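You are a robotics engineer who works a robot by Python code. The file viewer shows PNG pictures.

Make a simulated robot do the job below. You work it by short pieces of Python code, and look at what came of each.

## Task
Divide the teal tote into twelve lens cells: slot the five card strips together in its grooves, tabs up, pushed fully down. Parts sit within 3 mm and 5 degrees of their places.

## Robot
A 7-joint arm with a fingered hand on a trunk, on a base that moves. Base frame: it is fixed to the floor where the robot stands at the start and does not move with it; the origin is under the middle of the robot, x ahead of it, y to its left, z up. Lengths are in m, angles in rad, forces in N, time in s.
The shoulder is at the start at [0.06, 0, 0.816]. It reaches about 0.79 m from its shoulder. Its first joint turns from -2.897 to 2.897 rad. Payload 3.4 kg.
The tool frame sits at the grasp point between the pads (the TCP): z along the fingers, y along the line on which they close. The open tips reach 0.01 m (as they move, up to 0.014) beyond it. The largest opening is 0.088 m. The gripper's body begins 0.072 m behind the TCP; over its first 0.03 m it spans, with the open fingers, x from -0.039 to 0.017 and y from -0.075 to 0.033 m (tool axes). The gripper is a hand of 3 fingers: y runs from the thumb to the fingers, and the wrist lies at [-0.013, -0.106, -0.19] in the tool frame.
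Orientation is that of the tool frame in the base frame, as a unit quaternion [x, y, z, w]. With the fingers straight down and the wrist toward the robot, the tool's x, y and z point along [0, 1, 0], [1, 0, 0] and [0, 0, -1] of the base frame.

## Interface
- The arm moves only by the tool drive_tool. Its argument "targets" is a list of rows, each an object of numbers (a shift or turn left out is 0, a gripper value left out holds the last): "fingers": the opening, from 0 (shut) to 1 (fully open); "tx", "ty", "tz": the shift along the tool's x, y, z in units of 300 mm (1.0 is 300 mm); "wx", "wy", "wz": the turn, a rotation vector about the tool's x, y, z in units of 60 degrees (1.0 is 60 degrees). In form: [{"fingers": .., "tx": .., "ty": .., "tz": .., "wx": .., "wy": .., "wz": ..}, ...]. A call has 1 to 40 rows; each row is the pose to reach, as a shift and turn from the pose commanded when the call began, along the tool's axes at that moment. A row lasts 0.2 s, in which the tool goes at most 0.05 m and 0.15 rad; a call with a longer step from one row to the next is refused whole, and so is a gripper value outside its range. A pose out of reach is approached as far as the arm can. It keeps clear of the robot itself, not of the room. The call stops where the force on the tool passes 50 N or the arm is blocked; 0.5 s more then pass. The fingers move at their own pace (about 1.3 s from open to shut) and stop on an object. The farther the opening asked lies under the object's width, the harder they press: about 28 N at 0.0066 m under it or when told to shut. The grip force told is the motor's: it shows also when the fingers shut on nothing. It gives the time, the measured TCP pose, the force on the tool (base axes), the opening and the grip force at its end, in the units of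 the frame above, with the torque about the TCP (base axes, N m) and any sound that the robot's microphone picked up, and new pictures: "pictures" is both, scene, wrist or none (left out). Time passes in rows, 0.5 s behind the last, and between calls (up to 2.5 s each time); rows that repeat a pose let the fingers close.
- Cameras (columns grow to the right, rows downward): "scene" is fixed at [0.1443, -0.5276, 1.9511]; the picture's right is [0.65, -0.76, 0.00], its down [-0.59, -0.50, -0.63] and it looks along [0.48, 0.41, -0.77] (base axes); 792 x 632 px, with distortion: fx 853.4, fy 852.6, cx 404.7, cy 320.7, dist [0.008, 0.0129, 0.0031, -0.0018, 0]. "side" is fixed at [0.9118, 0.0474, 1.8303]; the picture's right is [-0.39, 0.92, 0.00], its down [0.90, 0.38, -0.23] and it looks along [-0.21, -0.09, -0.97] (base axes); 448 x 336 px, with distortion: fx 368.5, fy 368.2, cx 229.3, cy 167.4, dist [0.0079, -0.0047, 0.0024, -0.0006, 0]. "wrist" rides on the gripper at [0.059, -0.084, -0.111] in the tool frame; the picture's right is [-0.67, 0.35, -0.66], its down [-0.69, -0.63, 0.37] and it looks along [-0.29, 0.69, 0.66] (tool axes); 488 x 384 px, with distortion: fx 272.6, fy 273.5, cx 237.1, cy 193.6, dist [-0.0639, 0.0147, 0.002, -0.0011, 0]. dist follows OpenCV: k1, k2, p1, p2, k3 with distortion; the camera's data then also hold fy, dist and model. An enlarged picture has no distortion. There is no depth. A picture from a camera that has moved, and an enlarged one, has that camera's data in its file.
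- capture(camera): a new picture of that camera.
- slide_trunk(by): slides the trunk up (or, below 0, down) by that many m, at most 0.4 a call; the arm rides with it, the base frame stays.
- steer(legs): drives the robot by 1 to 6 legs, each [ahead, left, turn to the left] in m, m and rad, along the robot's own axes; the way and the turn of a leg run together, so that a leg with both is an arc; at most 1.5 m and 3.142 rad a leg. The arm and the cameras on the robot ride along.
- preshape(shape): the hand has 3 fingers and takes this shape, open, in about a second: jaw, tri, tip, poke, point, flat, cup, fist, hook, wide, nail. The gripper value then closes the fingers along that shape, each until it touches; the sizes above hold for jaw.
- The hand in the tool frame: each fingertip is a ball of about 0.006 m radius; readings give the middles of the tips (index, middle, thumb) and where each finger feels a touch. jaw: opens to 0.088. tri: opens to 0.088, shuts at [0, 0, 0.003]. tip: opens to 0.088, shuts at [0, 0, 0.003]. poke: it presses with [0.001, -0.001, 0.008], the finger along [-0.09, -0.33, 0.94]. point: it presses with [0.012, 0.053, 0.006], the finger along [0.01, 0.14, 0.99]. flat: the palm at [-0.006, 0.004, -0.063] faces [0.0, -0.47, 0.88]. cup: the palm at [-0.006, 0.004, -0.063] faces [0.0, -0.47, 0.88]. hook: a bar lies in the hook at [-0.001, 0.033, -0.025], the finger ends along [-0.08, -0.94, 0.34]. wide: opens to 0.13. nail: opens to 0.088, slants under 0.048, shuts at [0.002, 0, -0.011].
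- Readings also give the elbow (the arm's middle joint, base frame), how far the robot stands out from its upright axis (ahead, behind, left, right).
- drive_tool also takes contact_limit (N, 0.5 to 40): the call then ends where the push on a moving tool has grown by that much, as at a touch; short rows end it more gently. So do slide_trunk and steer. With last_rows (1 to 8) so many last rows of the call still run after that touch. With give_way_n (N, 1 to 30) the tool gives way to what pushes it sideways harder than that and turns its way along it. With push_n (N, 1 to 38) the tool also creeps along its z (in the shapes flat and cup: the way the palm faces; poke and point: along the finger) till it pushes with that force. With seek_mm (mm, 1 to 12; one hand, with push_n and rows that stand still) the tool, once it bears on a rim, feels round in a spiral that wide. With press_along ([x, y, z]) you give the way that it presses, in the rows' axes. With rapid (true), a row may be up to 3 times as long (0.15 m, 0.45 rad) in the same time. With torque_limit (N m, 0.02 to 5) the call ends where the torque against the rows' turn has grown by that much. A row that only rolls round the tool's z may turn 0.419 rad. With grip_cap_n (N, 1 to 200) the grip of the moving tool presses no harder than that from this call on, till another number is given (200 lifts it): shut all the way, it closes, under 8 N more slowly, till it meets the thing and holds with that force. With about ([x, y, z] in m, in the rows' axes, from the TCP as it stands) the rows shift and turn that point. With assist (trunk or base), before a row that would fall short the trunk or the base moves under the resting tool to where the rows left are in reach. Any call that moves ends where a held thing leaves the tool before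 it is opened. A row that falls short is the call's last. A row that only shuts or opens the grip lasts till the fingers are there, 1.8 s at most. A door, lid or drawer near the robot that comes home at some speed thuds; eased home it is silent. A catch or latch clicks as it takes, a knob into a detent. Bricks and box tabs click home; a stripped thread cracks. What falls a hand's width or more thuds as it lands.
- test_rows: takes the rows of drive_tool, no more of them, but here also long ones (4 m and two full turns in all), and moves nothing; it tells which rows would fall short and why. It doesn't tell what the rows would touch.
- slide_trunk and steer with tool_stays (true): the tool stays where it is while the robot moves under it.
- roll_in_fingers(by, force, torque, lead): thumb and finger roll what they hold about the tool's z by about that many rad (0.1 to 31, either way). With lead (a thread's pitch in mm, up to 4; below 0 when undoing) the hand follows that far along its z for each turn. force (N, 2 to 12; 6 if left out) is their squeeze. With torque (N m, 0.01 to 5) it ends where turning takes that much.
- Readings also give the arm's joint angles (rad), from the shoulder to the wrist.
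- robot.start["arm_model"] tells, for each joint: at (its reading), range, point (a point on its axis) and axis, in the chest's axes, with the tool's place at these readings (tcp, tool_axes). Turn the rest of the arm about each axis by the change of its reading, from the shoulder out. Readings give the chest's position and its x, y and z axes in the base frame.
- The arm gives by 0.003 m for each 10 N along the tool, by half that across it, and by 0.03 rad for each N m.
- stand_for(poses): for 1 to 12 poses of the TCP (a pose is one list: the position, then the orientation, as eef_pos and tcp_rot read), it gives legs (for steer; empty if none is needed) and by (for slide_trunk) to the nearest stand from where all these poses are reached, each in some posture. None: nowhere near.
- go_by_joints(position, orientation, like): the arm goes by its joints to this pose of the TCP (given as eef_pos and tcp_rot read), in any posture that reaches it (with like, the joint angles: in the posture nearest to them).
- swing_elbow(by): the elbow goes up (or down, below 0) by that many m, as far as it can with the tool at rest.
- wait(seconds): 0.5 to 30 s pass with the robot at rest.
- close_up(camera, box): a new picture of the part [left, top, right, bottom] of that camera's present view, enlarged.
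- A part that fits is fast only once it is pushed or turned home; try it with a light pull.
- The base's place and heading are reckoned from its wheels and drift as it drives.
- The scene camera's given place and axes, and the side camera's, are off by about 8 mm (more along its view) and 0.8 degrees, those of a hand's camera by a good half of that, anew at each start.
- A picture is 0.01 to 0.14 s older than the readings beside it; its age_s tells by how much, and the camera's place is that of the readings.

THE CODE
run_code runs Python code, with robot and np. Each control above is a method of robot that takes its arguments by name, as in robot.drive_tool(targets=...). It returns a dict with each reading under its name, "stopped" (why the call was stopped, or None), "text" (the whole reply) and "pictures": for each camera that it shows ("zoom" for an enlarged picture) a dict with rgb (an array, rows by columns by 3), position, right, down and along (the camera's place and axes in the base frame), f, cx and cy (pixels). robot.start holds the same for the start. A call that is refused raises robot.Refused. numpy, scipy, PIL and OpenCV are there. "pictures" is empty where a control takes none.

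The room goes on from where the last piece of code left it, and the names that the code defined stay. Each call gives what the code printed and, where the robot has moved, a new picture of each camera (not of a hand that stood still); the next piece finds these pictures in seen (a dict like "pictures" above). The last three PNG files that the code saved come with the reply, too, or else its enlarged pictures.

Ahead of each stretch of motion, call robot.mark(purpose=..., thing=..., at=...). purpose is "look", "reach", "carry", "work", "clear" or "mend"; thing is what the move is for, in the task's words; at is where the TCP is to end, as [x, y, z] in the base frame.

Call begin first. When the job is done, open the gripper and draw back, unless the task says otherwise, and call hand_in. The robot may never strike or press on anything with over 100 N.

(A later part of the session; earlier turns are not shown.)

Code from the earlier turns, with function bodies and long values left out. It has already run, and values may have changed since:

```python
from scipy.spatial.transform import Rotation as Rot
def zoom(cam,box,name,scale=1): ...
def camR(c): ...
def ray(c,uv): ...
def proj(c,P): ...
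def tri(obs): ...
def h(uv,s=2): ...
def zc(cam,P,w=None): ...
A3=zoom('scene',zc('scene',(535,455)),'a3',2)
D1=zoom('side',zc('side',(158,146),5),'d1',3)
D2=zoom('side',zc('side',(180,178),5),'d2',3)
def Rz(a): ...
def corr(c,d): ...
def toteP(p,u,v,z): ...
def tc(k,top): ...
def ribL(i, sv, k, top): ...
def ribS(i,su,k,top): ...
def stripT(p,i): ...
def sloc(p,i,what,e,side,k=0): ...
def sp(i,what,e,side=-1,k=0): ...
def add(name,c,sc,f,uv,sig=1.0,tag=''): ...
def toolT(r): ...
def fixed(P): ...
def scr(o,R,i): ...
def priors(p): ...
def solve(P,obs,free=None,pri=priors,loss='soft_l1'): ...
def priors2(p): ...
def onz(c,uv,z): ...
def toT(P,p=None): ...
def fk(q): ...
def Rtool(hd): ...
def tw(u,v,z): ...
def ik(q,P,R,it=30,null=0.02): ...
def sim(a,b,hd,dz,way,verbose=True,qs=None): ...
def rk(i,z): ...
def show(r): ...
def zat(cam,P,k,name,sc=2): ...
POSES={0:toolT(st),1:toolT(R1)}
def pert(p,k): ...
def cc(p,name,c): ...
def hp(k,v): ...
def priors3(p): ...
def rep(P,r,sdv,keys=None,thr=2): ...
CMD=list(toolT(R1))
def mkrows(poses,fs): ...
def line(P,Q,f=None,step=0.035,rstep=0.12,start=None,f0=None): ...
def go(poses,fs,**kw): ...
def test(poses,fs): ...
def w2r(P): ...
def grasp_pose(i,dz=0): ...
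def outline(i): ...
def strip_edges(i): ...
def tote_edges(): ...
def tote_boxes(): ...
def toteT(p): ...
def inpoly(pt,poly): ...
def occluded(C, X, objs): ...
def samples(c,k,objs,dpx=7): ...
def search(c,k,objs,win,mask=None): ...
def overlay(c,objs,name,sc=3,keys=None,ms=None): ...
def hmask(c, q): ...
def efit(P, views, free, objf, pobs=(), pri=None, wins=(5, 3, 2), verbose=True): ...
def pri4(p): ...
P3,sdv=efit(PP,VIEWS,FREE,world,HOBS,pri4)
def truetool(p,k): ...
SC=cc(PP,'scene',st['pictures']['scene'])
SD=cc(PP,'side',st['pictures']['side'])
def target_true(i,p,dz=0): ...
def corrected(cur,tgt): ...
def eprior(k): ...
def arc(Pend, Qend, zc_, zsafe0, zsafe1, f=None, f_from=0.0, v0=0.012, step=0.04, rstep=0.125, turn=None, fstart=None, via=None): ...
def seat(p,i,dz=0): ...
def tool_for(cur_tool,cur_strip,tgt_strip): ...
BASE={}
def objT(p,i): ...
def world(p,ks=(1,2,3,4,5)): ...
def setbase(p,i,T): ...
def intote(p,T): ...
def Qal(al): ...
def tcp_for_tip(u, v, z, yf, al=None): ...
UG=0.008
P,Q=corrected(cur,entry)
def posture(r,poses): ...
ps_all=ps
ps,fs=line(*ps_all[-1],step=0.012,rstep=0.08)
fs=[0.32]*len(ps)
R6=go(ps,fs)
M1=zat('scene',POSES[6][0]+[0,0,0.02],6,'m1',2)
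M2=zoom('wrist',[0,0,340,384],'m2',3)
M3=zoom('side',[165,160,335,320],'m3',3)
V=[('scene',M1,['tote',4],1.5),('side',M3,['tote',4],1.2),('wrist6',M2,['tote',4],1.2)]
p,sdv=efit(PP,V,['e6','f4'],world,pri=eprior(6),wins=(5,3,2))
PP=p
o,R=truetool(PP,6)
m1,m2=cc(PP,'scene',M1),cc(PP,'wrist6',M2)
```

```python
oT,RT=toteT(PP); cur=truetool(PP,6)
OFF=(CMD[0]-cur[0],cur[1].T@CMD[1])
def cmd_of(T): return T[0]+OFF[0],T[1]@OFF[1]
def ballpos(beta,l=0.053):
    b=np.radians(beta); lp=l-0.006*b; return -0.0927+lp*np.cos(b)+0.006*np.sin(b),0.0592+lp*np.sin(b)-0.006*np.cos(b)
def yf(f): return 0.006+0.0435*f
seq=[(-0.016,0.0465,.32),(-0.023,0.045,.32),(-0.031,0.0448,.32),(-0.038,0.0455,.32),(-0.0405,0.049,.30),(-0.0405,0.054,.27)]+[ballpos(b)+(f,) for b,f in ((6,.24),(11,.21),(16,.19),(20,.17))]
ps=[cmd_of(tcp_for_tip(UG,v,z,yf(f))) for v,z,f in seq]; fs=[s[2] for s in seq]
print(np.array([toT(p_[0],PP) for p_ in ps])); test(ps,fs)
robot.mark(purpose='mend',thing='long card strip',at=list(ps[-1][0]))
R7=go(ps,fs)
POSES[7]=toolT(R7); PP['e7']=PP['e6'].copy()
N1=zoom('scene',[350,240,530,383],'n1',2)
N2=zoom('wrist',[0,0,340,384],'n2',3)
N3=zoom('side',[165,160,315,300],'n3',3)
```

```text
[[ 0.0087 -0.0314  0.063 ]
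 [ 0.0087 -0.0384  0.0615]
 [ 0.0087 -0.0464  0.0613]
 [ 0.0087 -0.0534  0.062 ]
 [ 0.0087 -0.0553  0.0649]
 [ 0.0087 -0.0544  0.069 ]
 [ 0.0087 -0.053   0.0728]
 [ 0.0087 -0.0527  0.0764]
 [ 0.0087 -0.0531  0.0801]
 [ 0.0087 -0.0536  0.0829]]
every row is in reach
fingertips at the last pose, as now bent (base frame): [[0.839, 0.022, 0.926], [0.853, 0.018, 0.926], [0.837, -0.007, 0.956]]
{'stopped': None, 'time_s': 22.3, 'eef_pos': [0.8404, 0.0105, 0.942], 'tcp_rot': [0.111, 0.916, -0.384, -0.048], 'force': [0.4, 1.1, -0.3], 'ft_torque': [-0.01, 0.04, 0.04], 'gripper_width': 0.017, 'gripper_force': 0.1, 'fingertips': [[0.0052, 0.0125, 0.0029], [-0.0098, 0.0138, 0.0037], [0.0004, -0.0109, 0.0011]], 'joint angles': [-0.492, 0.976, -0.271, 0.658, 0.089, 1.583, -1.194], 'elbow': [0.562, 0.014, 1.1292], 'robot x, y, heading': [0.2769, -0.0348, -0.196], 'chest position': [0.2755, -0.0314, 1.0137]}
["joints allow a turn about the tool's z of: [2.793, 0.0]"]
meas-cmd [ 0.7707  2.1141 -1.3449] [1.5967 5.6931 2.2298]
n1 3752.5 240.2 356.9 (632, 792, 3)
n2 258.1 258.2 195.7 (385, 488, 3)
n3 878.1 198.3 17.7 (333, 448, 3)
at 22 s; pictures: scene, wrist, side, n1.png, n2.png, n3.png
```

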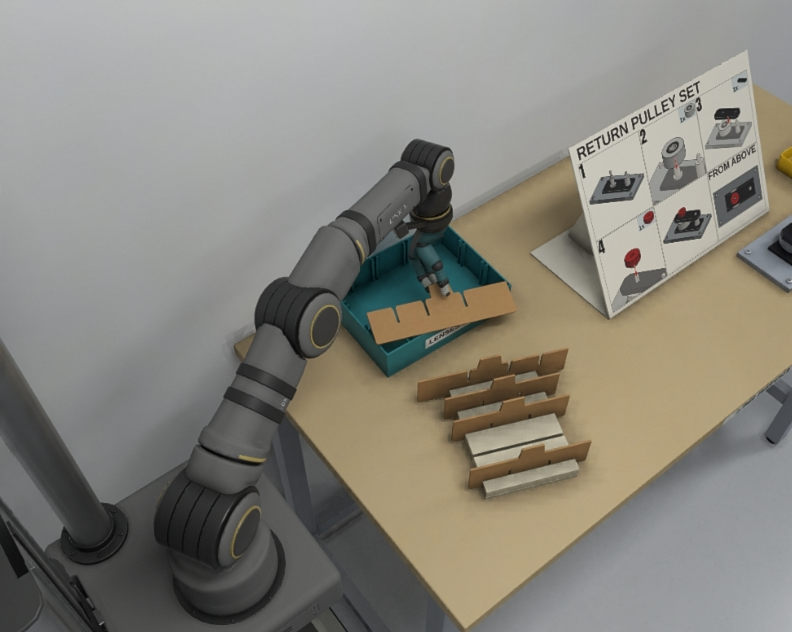

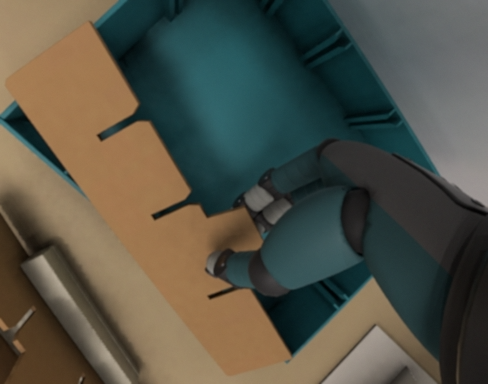

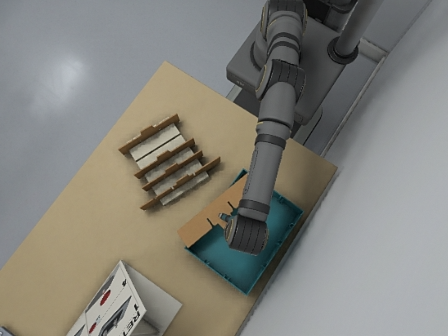

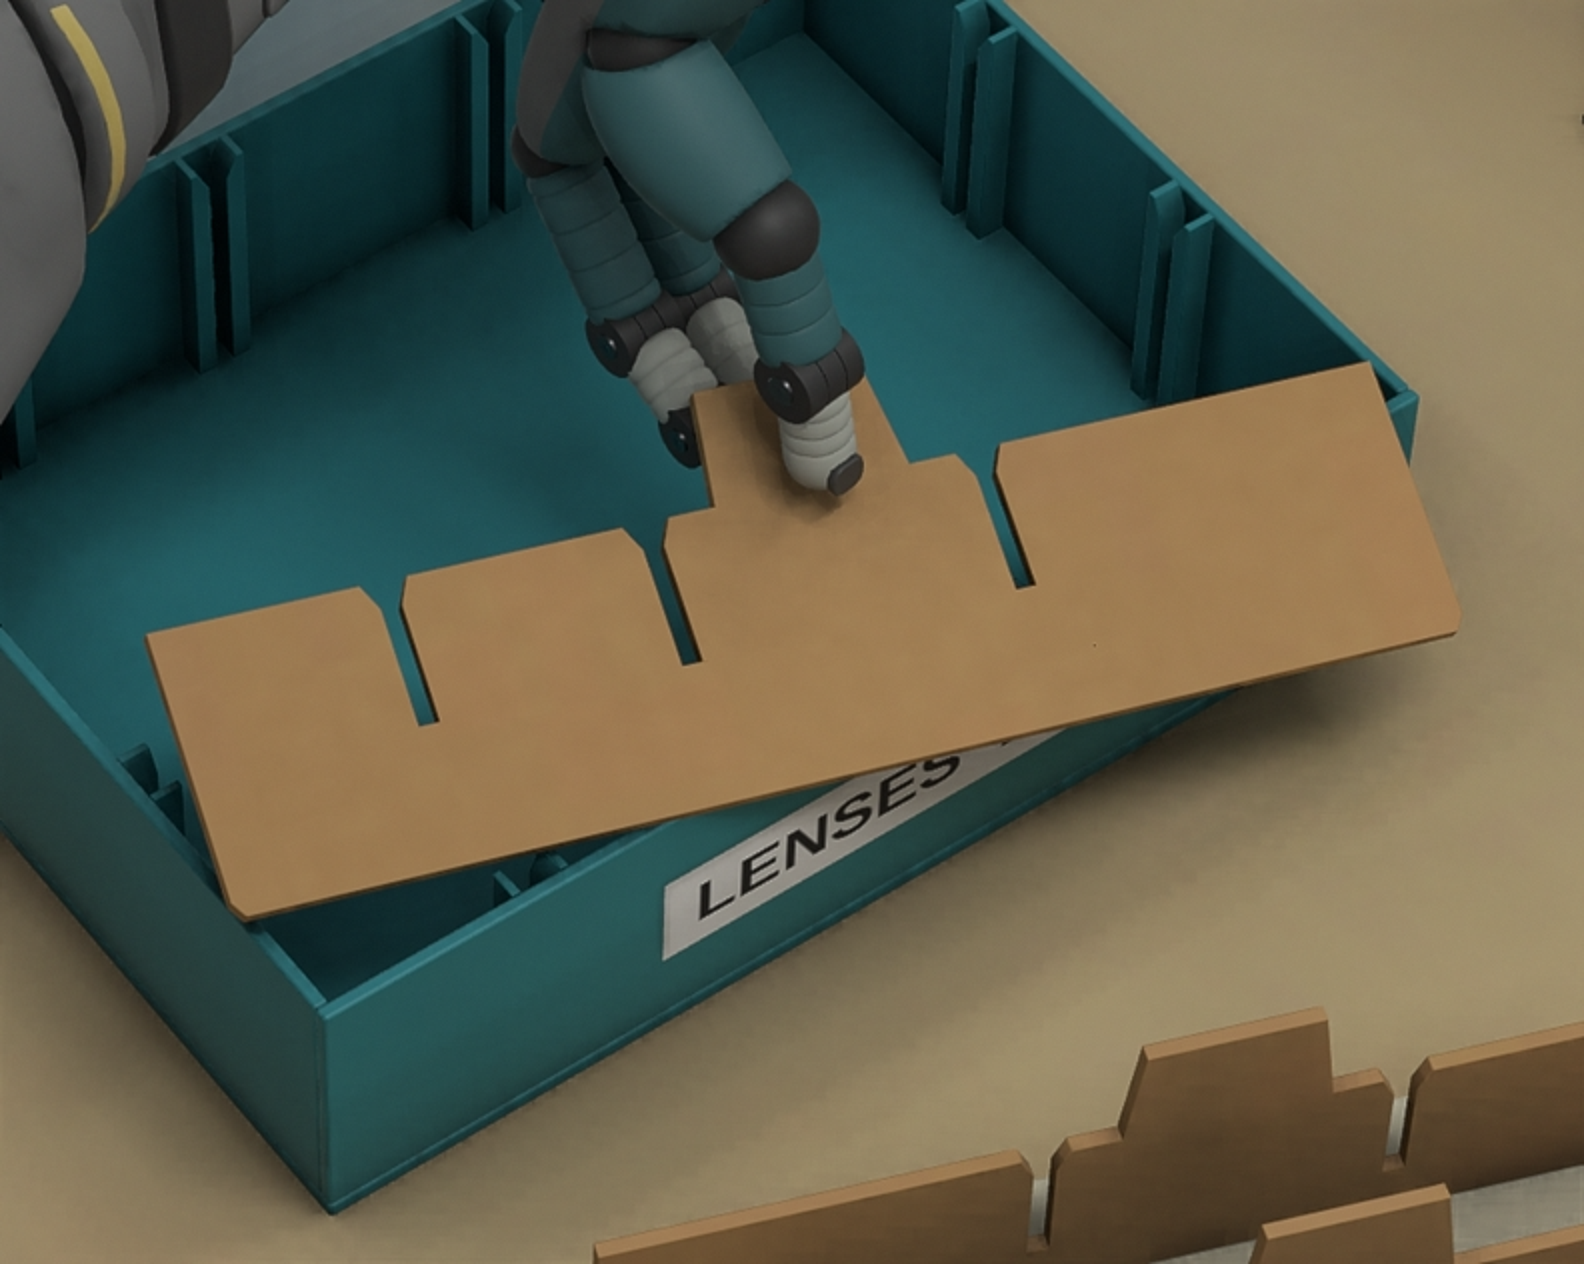

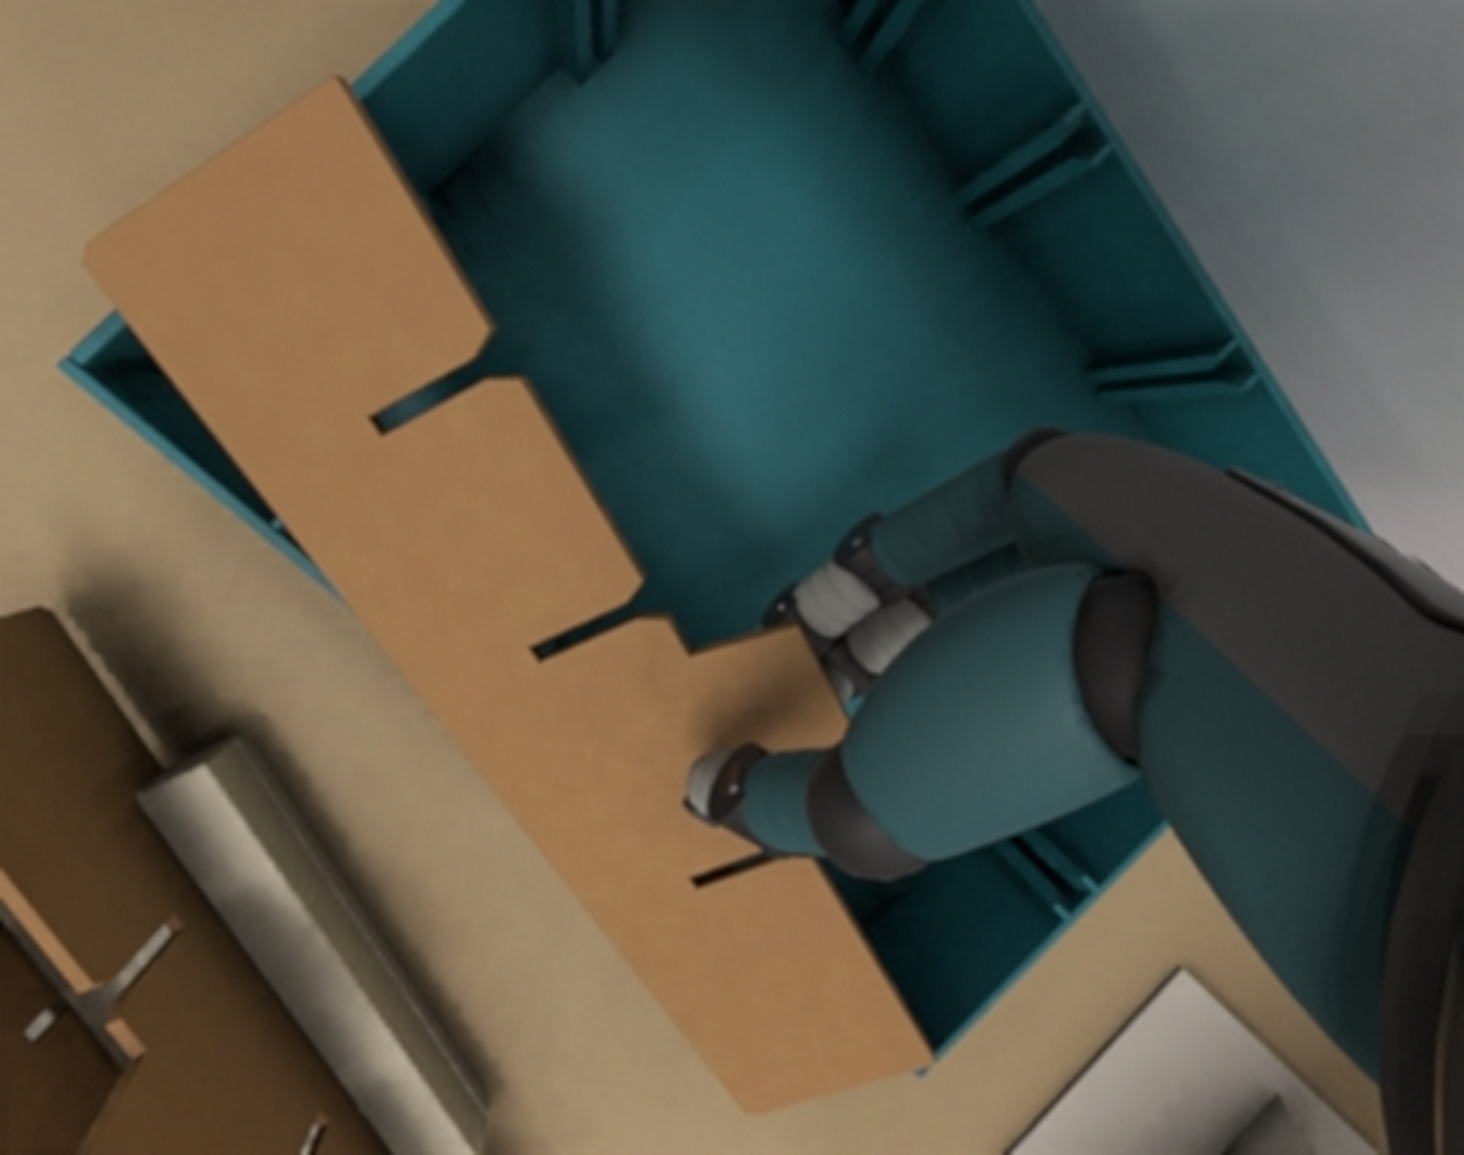

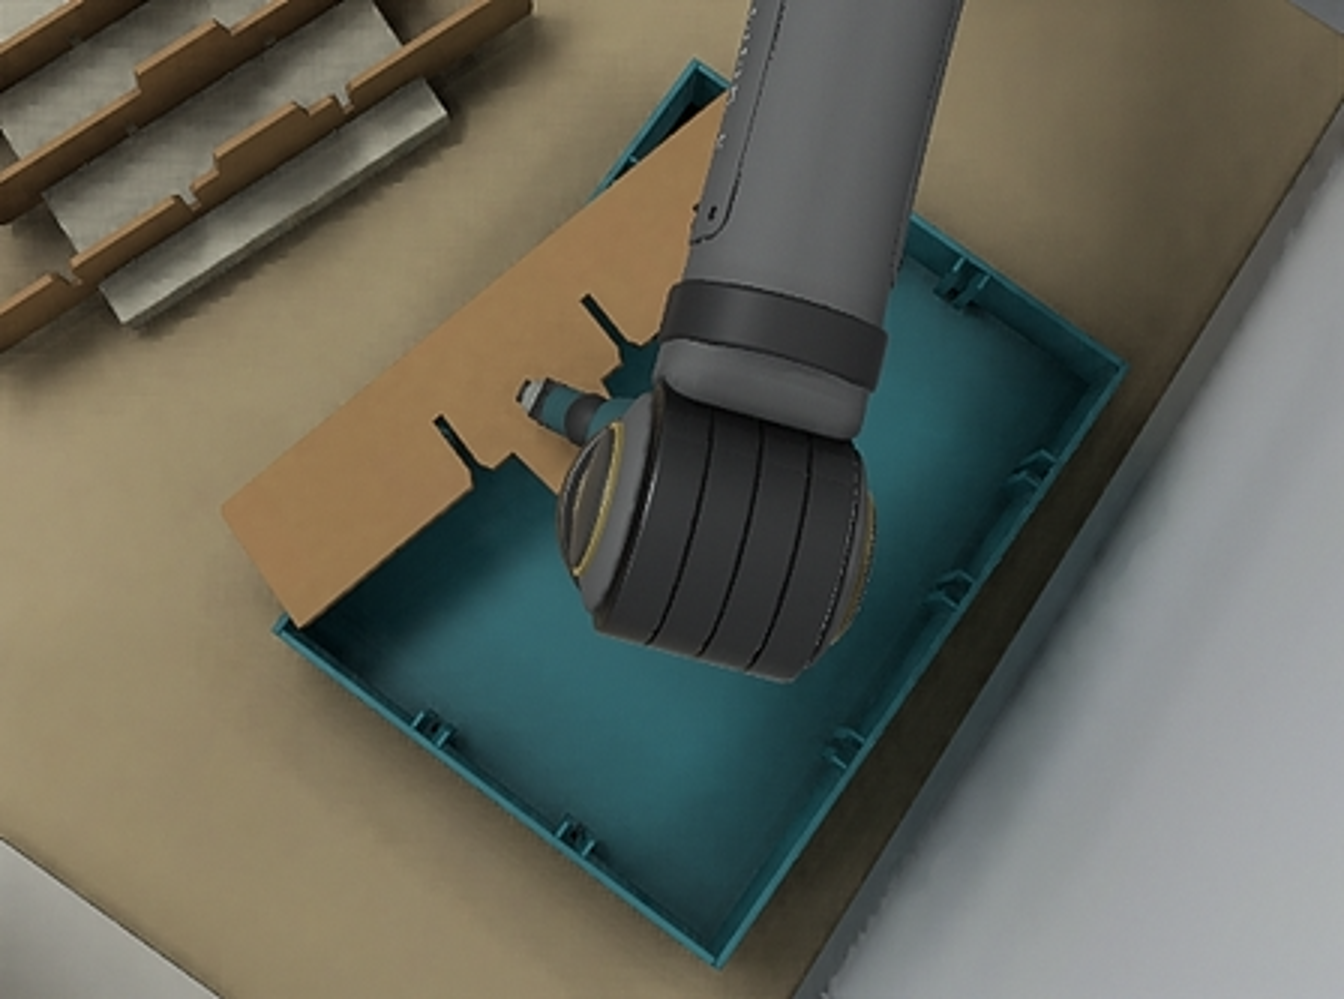

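```python
def init_pts(p,i,pts):
    # pts: (name,c,scale,local point,uv)
    ob=[(n,c,(lambda X:(lambda p:objT(p,i)[0]+objT(p,i)[1]@np.array(X)))(X),np.array(h(uv,s)),1.0,'') for n,c,s,X,uv in pts]
    q,r,_=solve(p,ob,free=['f%d'%i],pri=lambda p:p['f%d'%i]/np.array([.05,.05,.05,1,1,1]))
    print('init res',np.abs(r).max()); setbase(q,i,objT(q,i)); return q
LL=0.11915
setbase(PP,4,objT(PP,4))
PP=init_pts(PP,4,[('scene',N1,2,(-LL,-.0015,.054),(145,634)),('scene',N1,2,(LL,-.0015,.054),(1368,362)),('scene',N1,2,(LL-.0021,-.0015,0),(1456,632)),('side',N3,3,(LL,-.0015,.054),(301,627)),('wrist7',N2,3,(-LL,-.0015,.054),(337,76)),('wrist7',N2,3,(LL,-.0015,.054),(932,1063))])
V=[('scene',N1,['tote',4],1.5),('side',N3,['tote',4],1.2),('wrist7',N2,['tote',4],1.2)]
PP,sdv=efit(PP,V,['e7','f4'],world,pri=eprior(7),wins=(5,3,2))
def status(p,k,i,r):
    o,R=truetool(p,k); so,sR=objT(p,i); a,b=intote(p,(so,sR))
    print('strip in tote',a,'\n',b); print('tool axes in strip\n',sR.T@R,'\ntcp in strip',sR.T@(o-so),' tcp in tote',toT(o,p))
    for t in r['fingertips']: print('tip in strip',sR.T@(o+R@t-so),'tote',toT(o+R@t,p))
status(PP,7,4,R7)
```

```text
init res 1.8845759711741152
[('scene', 'tote', 498, 0.24), ('scene', 4, 235, 0.28), ('side', 'tote', 309, 0.24), ('side', 4, 65, 0.27), ('wrist7', 'tote', 182, 0.35), ('wrist7', 4, 112, 0.2)]
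strip in tote [-0.013 -0.103  0.058] 
 [[ 0.9617  0.001   0.2742]
 [-0.2573  0.3487  0.9012]
 [-0.0947 -0.9372  0.3356]]
tool axes in strip
 [[-0.9637 -0.114   0.2415]
 [-0.0071  0.915   0.4035]
 [-0.2669  0.3871 -0.8825]] 
tcp in strip [ 0.0056 -0.0056  0.0619]  tcp in tote [ 0.0093 -0.0506  0.0835]
tip in strip [-0.0002  0.007   0.0628] tote [ 0.0041 -0.0439  0.0726]
tip in strip [0.0143 0.0086 0.0666] tote [ 0.019  -0.0436  0.0709]
tip in strip [ 0.0067 -0.0151  0.0566] tote [ 0.0089 -0.059   0.0905]
at 22 s; pictures: none, as the robot has not moved
```

```python
cur=truetool(PP,7); OFF=(CMD[0]-cur[0],cur[1].T@CMD[1])
def tb(beta,yf_=0.007): 
    v,z=ballpos(beta,0.0523); return cmd_of(tcp_for_tip(0.0086,v,z,yf_))
ps=[tb(31),tb(33),tb(33)]; print([toT(p_[0]-OFF[0],PP) for p_ in ps])
R8=go(ps,[0.17,0.17,0.0],grip_cap_n=6)
def look(k,r,i,tag='',boxes=None,wins=(5,3,2),guess=None,extra=(),free=()):
    global PP
    POSES[k]=toolT(r); prev=max(int(x[1:]) for x in PP if x[0]=='e' and x[1:].isdigit() and int(x[1:])!=k); PP['e%d'%k]=PP['e%d'%prev].copy()
    setbase(PP,i,guess or objT(PP,i))
    c=BASE[i][0]+BASE[i][1]@[0,0,0.03]
    a=zoom('scene',zc('scene',proj(SC,c)[0],4.2),'n1',2); b=zoom('wrist',[0,0,350,384],'n2',3); d=zoom('side',zc('side',proj(SD,c)[0],2.6),'n3',3)
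    ks=['tote',i]+list(extra)
    V=[('scene',a,ks,1.5),('side',d,ks,1.2),('wrist%d'%k,b,ks,1.2)]
    PP,sdv=efit(PP,V,['e%d'%k,'f%d'%i]+list(free),world,pri=eprior(k),wins=wins)
    print('e',PP['e%d'%k],'sd',sdv['f%d'%i]); status(PP,k,i,r)
    overlay(cc(PP,'scene',a),world(PP),'n1',2,ks); overlay(cc(PP,'wrist%d'%k,b),world(PP),'n2',3,ks); overlay(cc(PP,'side',d),world(PP),'n3',3,ks)
    return V
def about_rim(T,db):
    oT,RT=toteT(PP); c=oT+RT@[0,-0.0927,0.0592]; Rd=Rot.from_rotvec(RT[:,0]*np.radians(db)).as_matrix(); return c+Rd@(T[0]-c),Rd@T[1]
V=look(8,R8,4,guess=about_rim(objT(PP,4),12.5),wins=(12,8,5,3,2))
```

```text
[array([ 0.0086, -0.0504,  0.0864]), array([ 0.0086, -0.0513,  0.0878]), array([ 0.0086, -0.0513,  0.0878])]
{'stopped': None, 'time_s': 24.8, 'eef_pos': [0.84, 0.009, 0.9466], 'tcp_rot': [0.114, 0.918, -0.378, -0.043], 'force': [-0.6, -0.5, -1.5], 'ft_torque': [0.02, 0.02, -0.02], 'gripper_width': 0.0, 'gripper_force': 5.9, 'fingertips': [[0.0055, 0.0015, 0.0029], [-0.0091, 0.0009, 0.0031], [0.0, -0.0046, 0.0017]], 'joint angles': [-0.494, 0.939, -0.271, 0.709, 0.091, 1.555, -1.197], 'elbow': [0.5561, 0.014, 1.1421], 'robot x, y, heading': [0.2769, -0.0348, -0.196], 'chest position': [0.2755, -0.0314, 1.0137]}
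["joints allow a turn about the tool's z of: [2.793, 0.0]"]
meas-cmd [ 1.2322  1.1517 -1.0914] [ 1.2816  4.2006 -4.3758]
n1 3579.6 232.7 364.7 (632, 792, 3)
n2 258.1 258.2 195.7 (385, 488, 3)
n3 949.8 247.9 61.4 (333, 448, 3)
[('scene', 'tote', 618, 0.43), ('side', 'tote', 369, 0.22), ('wrist8', 'tote', 350, 0.27)]
e [ 0.0001  0.0004  0.0008  0.     -0.0008  0.0026] sd [0. 0. 0. 0. 0. 0.]
strip in tote [ 3.4492 -0.9676 -0.6876] 
 [[ 0.8389  0.509  -0.1928]
 [-0.0773  0.4621  0.8835]
 [ 0.5388 -0.7263  0.427 ]]
tool axes in strip
 [[-0.8434 -0.4272 -0.3258]
 [-0.5017  0.8432  0.193 ]
 [ 0.1922  0.3262 -0.9256]] 
tcp in strip [-2.5401 -1.8911  1.8026]  tcp in tote [ 0.0082 -0.0525  0.087 ]
tip in strip [-2.5463 -1.892   1.8014] tote [ 0.0027 -0.0535  0.0838]
tip in strip [-2.5338 -1.8851  1.7983] tote [ 0.0173 -0.0541  0.0842]
tip in strip [-2.5387 -1.8946  1.7995] tote [ 0.0082 -0.057   0.089 ]
at 25 s; pictures: scene, wrist, side, n1.png, n2.png, n3.png
```

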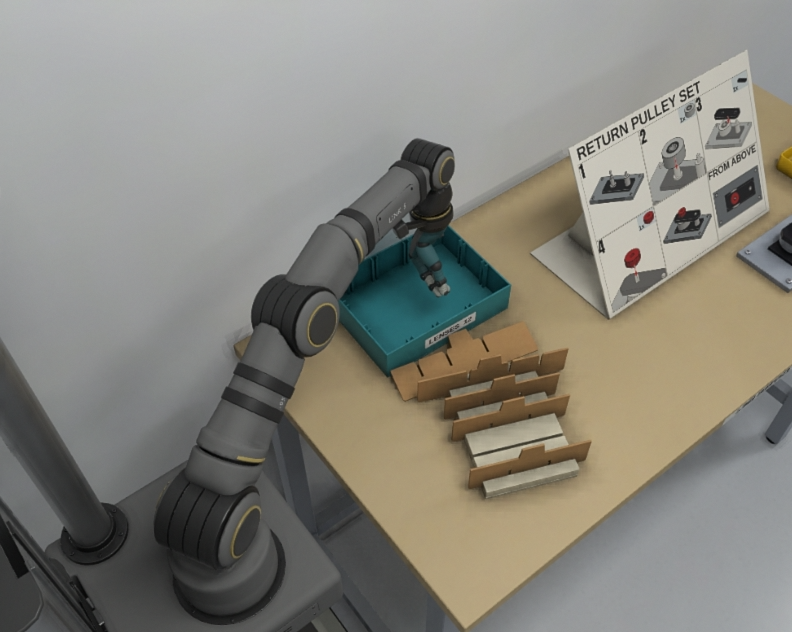

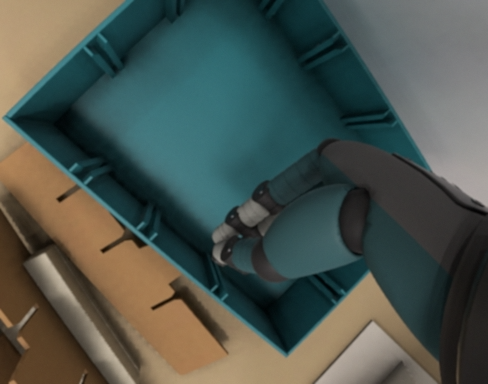

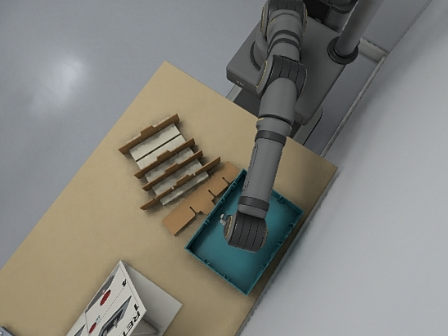

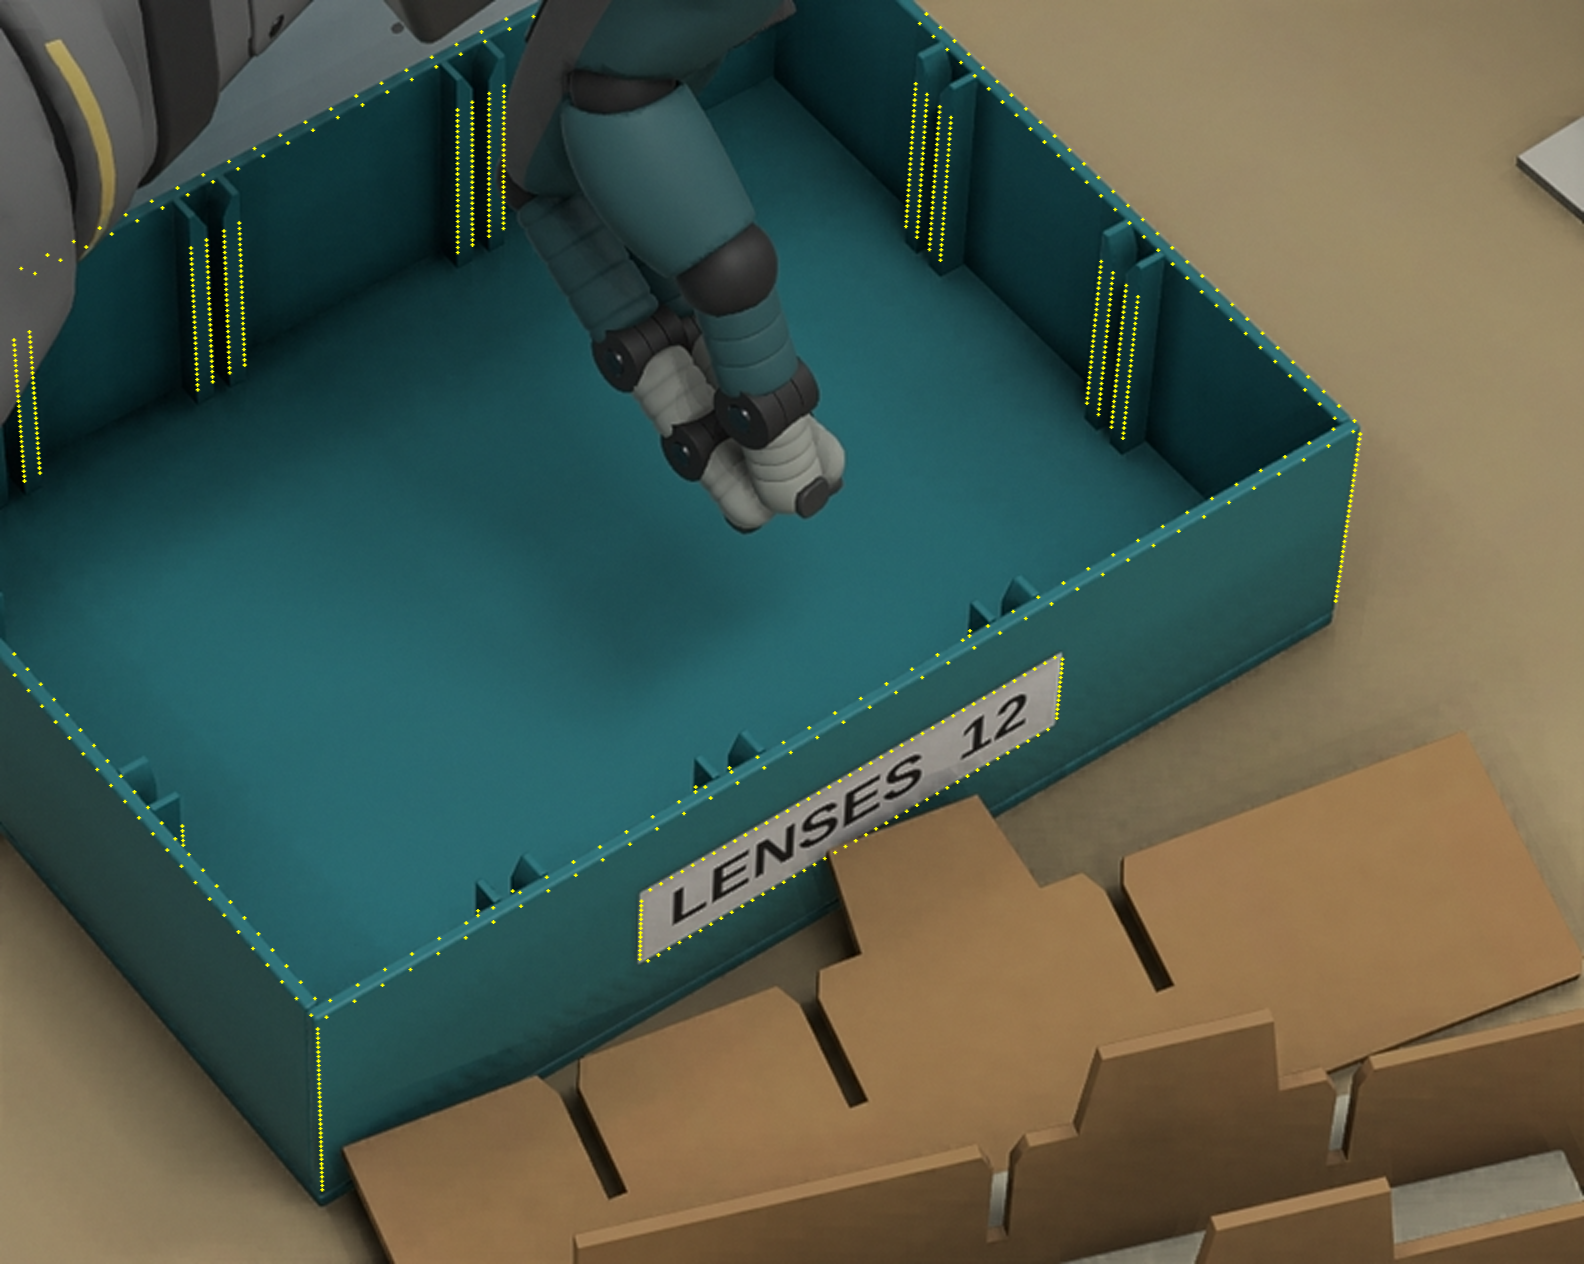

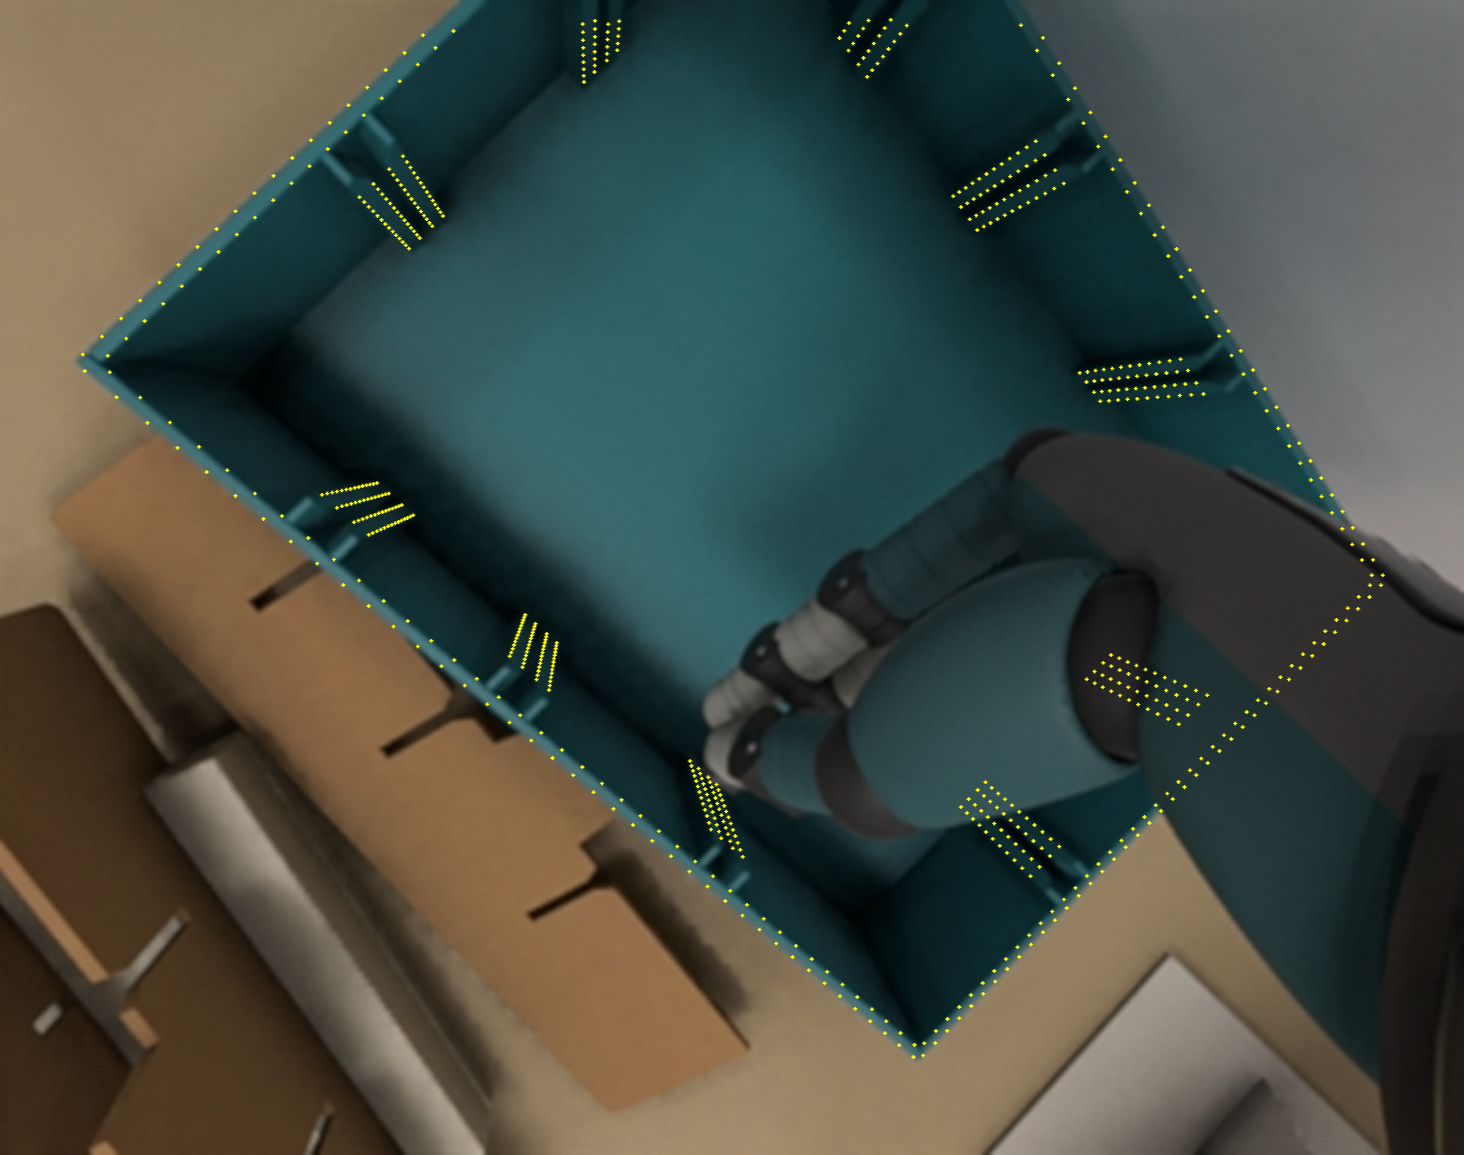

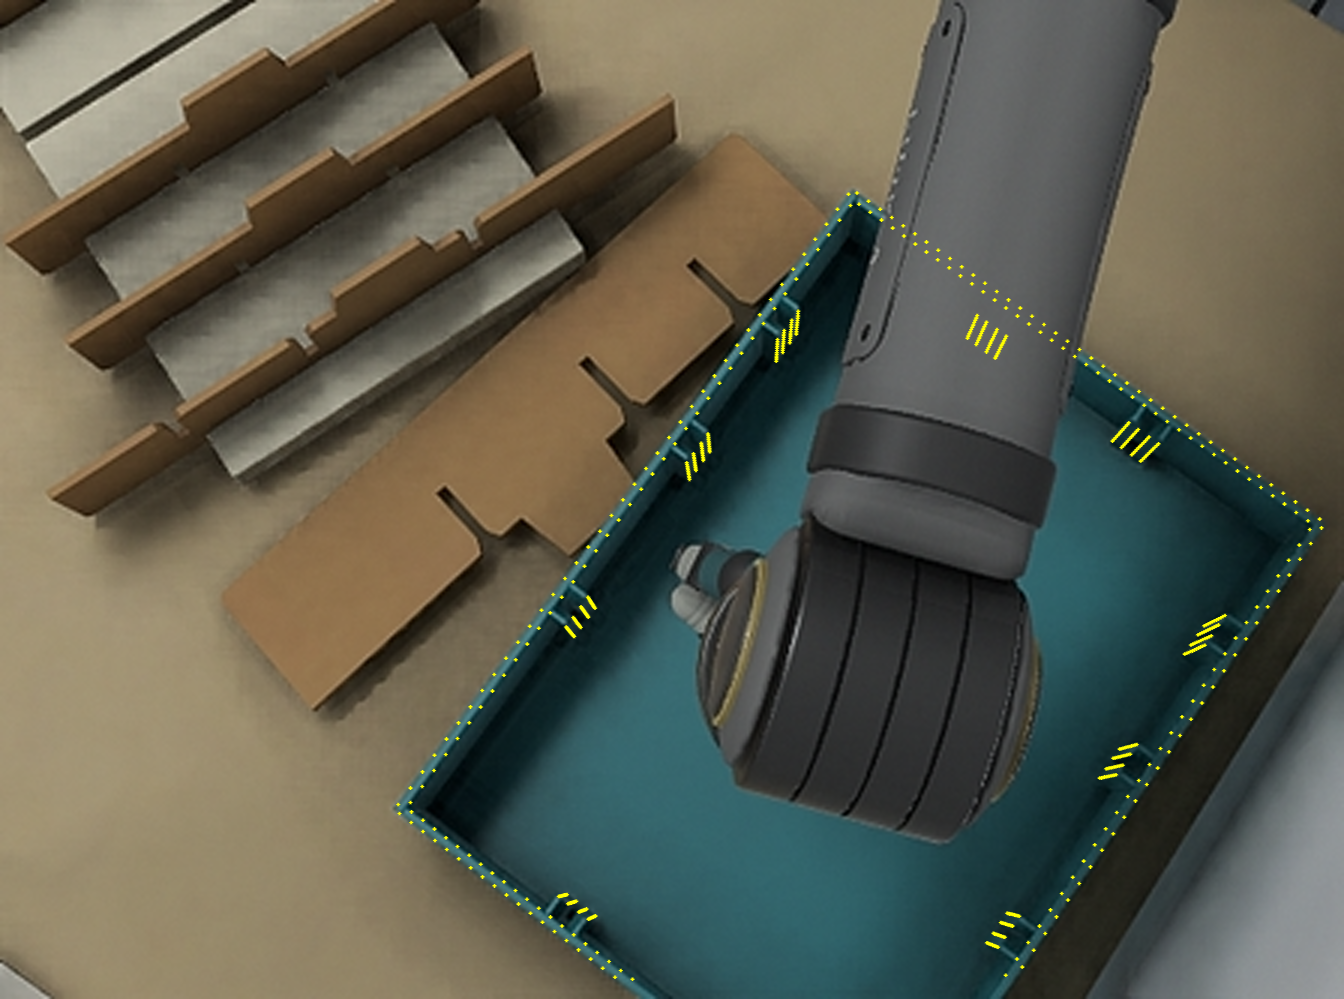

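```python
N1=V[0][1];N3=V[1][1];N2=V[2][1]
oT,RT=toteT(PP)
setbase(PP,4,(oT+RT@[-0.02,-0.17,0.002],RT@Rz(-0.17)@np.array([[1,0,0],[0,0.26,0.966],[0,-0.966,0.26]])))
u_,_,v_=np.linalg.svd(BASE[4][1]); BASE[4]=(BASE[4][0],u_@v_)
PP=init_pts(PP,4,[('scene',N1,2,(-LL,-.0015,.054),(343,1150)),('scene',N1,2,(LL,-.0015,.054),(1464,732)),('scene',N1,2,(.0235,-.0015,.0758),(977,796)),('side',N3,3,(LL,-.0015,.054),(314,708)),('side',N3,3,(LL,-.0015,.0032),(222,600)),('side',N3,3,(-LL,-.0015,.0032),(740,133)),('wrist8',N2,3,(LL,-.0015,.054),(745,1045))])
O1=zoom('scene',[380,310,545,420],'o1',2); O2=zoom('side',[155,150,250,245],'o2',3)
V=[('scene',O1,['tote',4,1,2],1.5),('side',O2,['tote',4,1,2],1.2),('wrist8',N2,['tote',4,1],1.2)]
PP,sdv=efit(PP,V,['e8','f4','tp','s1','s2'],world,pri=eprior(8),wins=(4,3,2))
print(PP['tp'],PP['s1'],PP['s2'],P3['s1'],P3['s2'])
o,R=intote(PP,objT(PP,4)); print(o,'\n',R)
for n,v in [('tab near',(-0.0085,0,0.0758)),('tab far',(0.0235,0,0.0758)),('tabbase',(0.0075,0,0.054)),('near bottom',(-0.119,0,0)),('near top',(-0.119,0,0.054)),('far bottom',(0.119,0,0)),('far top',(0.119,0,0.054))]: print(n,o+R@v)
o1,R1_=intote(PP,objT(PP,1)); print('strip1 ends',o1+R1_@[-LL,0,0],o1+R1_@[LL,0,0])
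d2=cc(PP,'side',D2); a3=cc(PP,'scene',A3)
for uv in [(1097,470),(425,903),(1043,388),(372,822)]: print('rack top',toT(onz(d2,h(uv,3),0.8604+0.024),PP))
print(tri([(a3,h((1324,797))),(cc(PP,'side',D1),h((178,464),3))]), tri([(a3,h((214,1078))),(cc(PP,'side',D1),h((832,62),3))]))
overlay(cc(PP,'scene',O1),world(PP),'o1',2,[4]); overlay(cc(PP,'side',O2),world(PP),'o2',3,[4])
```

```text
init res 1.6916703215932785
o1 4093.6 118.5 103.8 (632, 792, 3)
o2 1291.4 317.8 60.9 (333, 448, 3)
[('scene', 'tote', 196, 0.18), ('scene', 4, 232, 0.51), ('scene', 1, 287, 0.14), ('scene', 2, 208, 0.19), ('side', 'tote', 189, 0.3), ('side', 4, 106, 0.22), ('side', 1, 102, 0.11), ('side', 2, 61, 0.28), ('wrist8', 'tote', 351, 0.28), ('wrist8', 4, 75, 0.19), ('wrist8', 1, 23, 0.12)]
[ 0.8439  0.0628 -0.2401] [ 0.795  -0.1318 -0.5937 -0.0009  0.0001] [ 0.7727 -0.1649 -0.5945 -0.0011 -0.0002] [ 0.7951 -0.1318 -0.5939 -0.0001  0.0002] [ 0.7727 -0.1649 -0.5945 -0.001  -0.0001]
[-0.011  -0.1669 -0.0006] 
 [[ 0.982   0.058   0.1797]
 [-0.1889  0.306   0.9331]
 [-0.0008 -0.9503  0.3115]]
tab near [-0.0057 -0.0946  0.023 ]
tab far [ 0.0257 -0.1006  0.023 ]
tabbase [ 0.0061 -0.1179  0.0162]
near bottom [-0.1279 -0.1444 -0.0005]
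near top [-0.1182 -0.094   0.0163]
far bottom [ 0.1058 -0.1894 -0.0007]
far top [ 0.1155 -0.139   0.0161]
strip1 ends [-0.1131 -0.1594  0.0048] [ 0.1105 -0.2419  0.0048]
rack top [-0.059 -0.157  0.024]
rack top [ 0.0708 -0.2051  0.024 ]
rack top [-0.0652 -0.1736  0.024 ]
rack top [ 0.0652 -0.2213  0.024 ]
(array([ 0.7526, -0.3192,  0.8808]), [np.float64(0.2), np.float64(0.2)]) (array([ 0.6374, -0.2419,  0.8805]), [np.float64(0.0), np.float64(0.0)])
at 25 s; pictures: o1.png, o2.png
```

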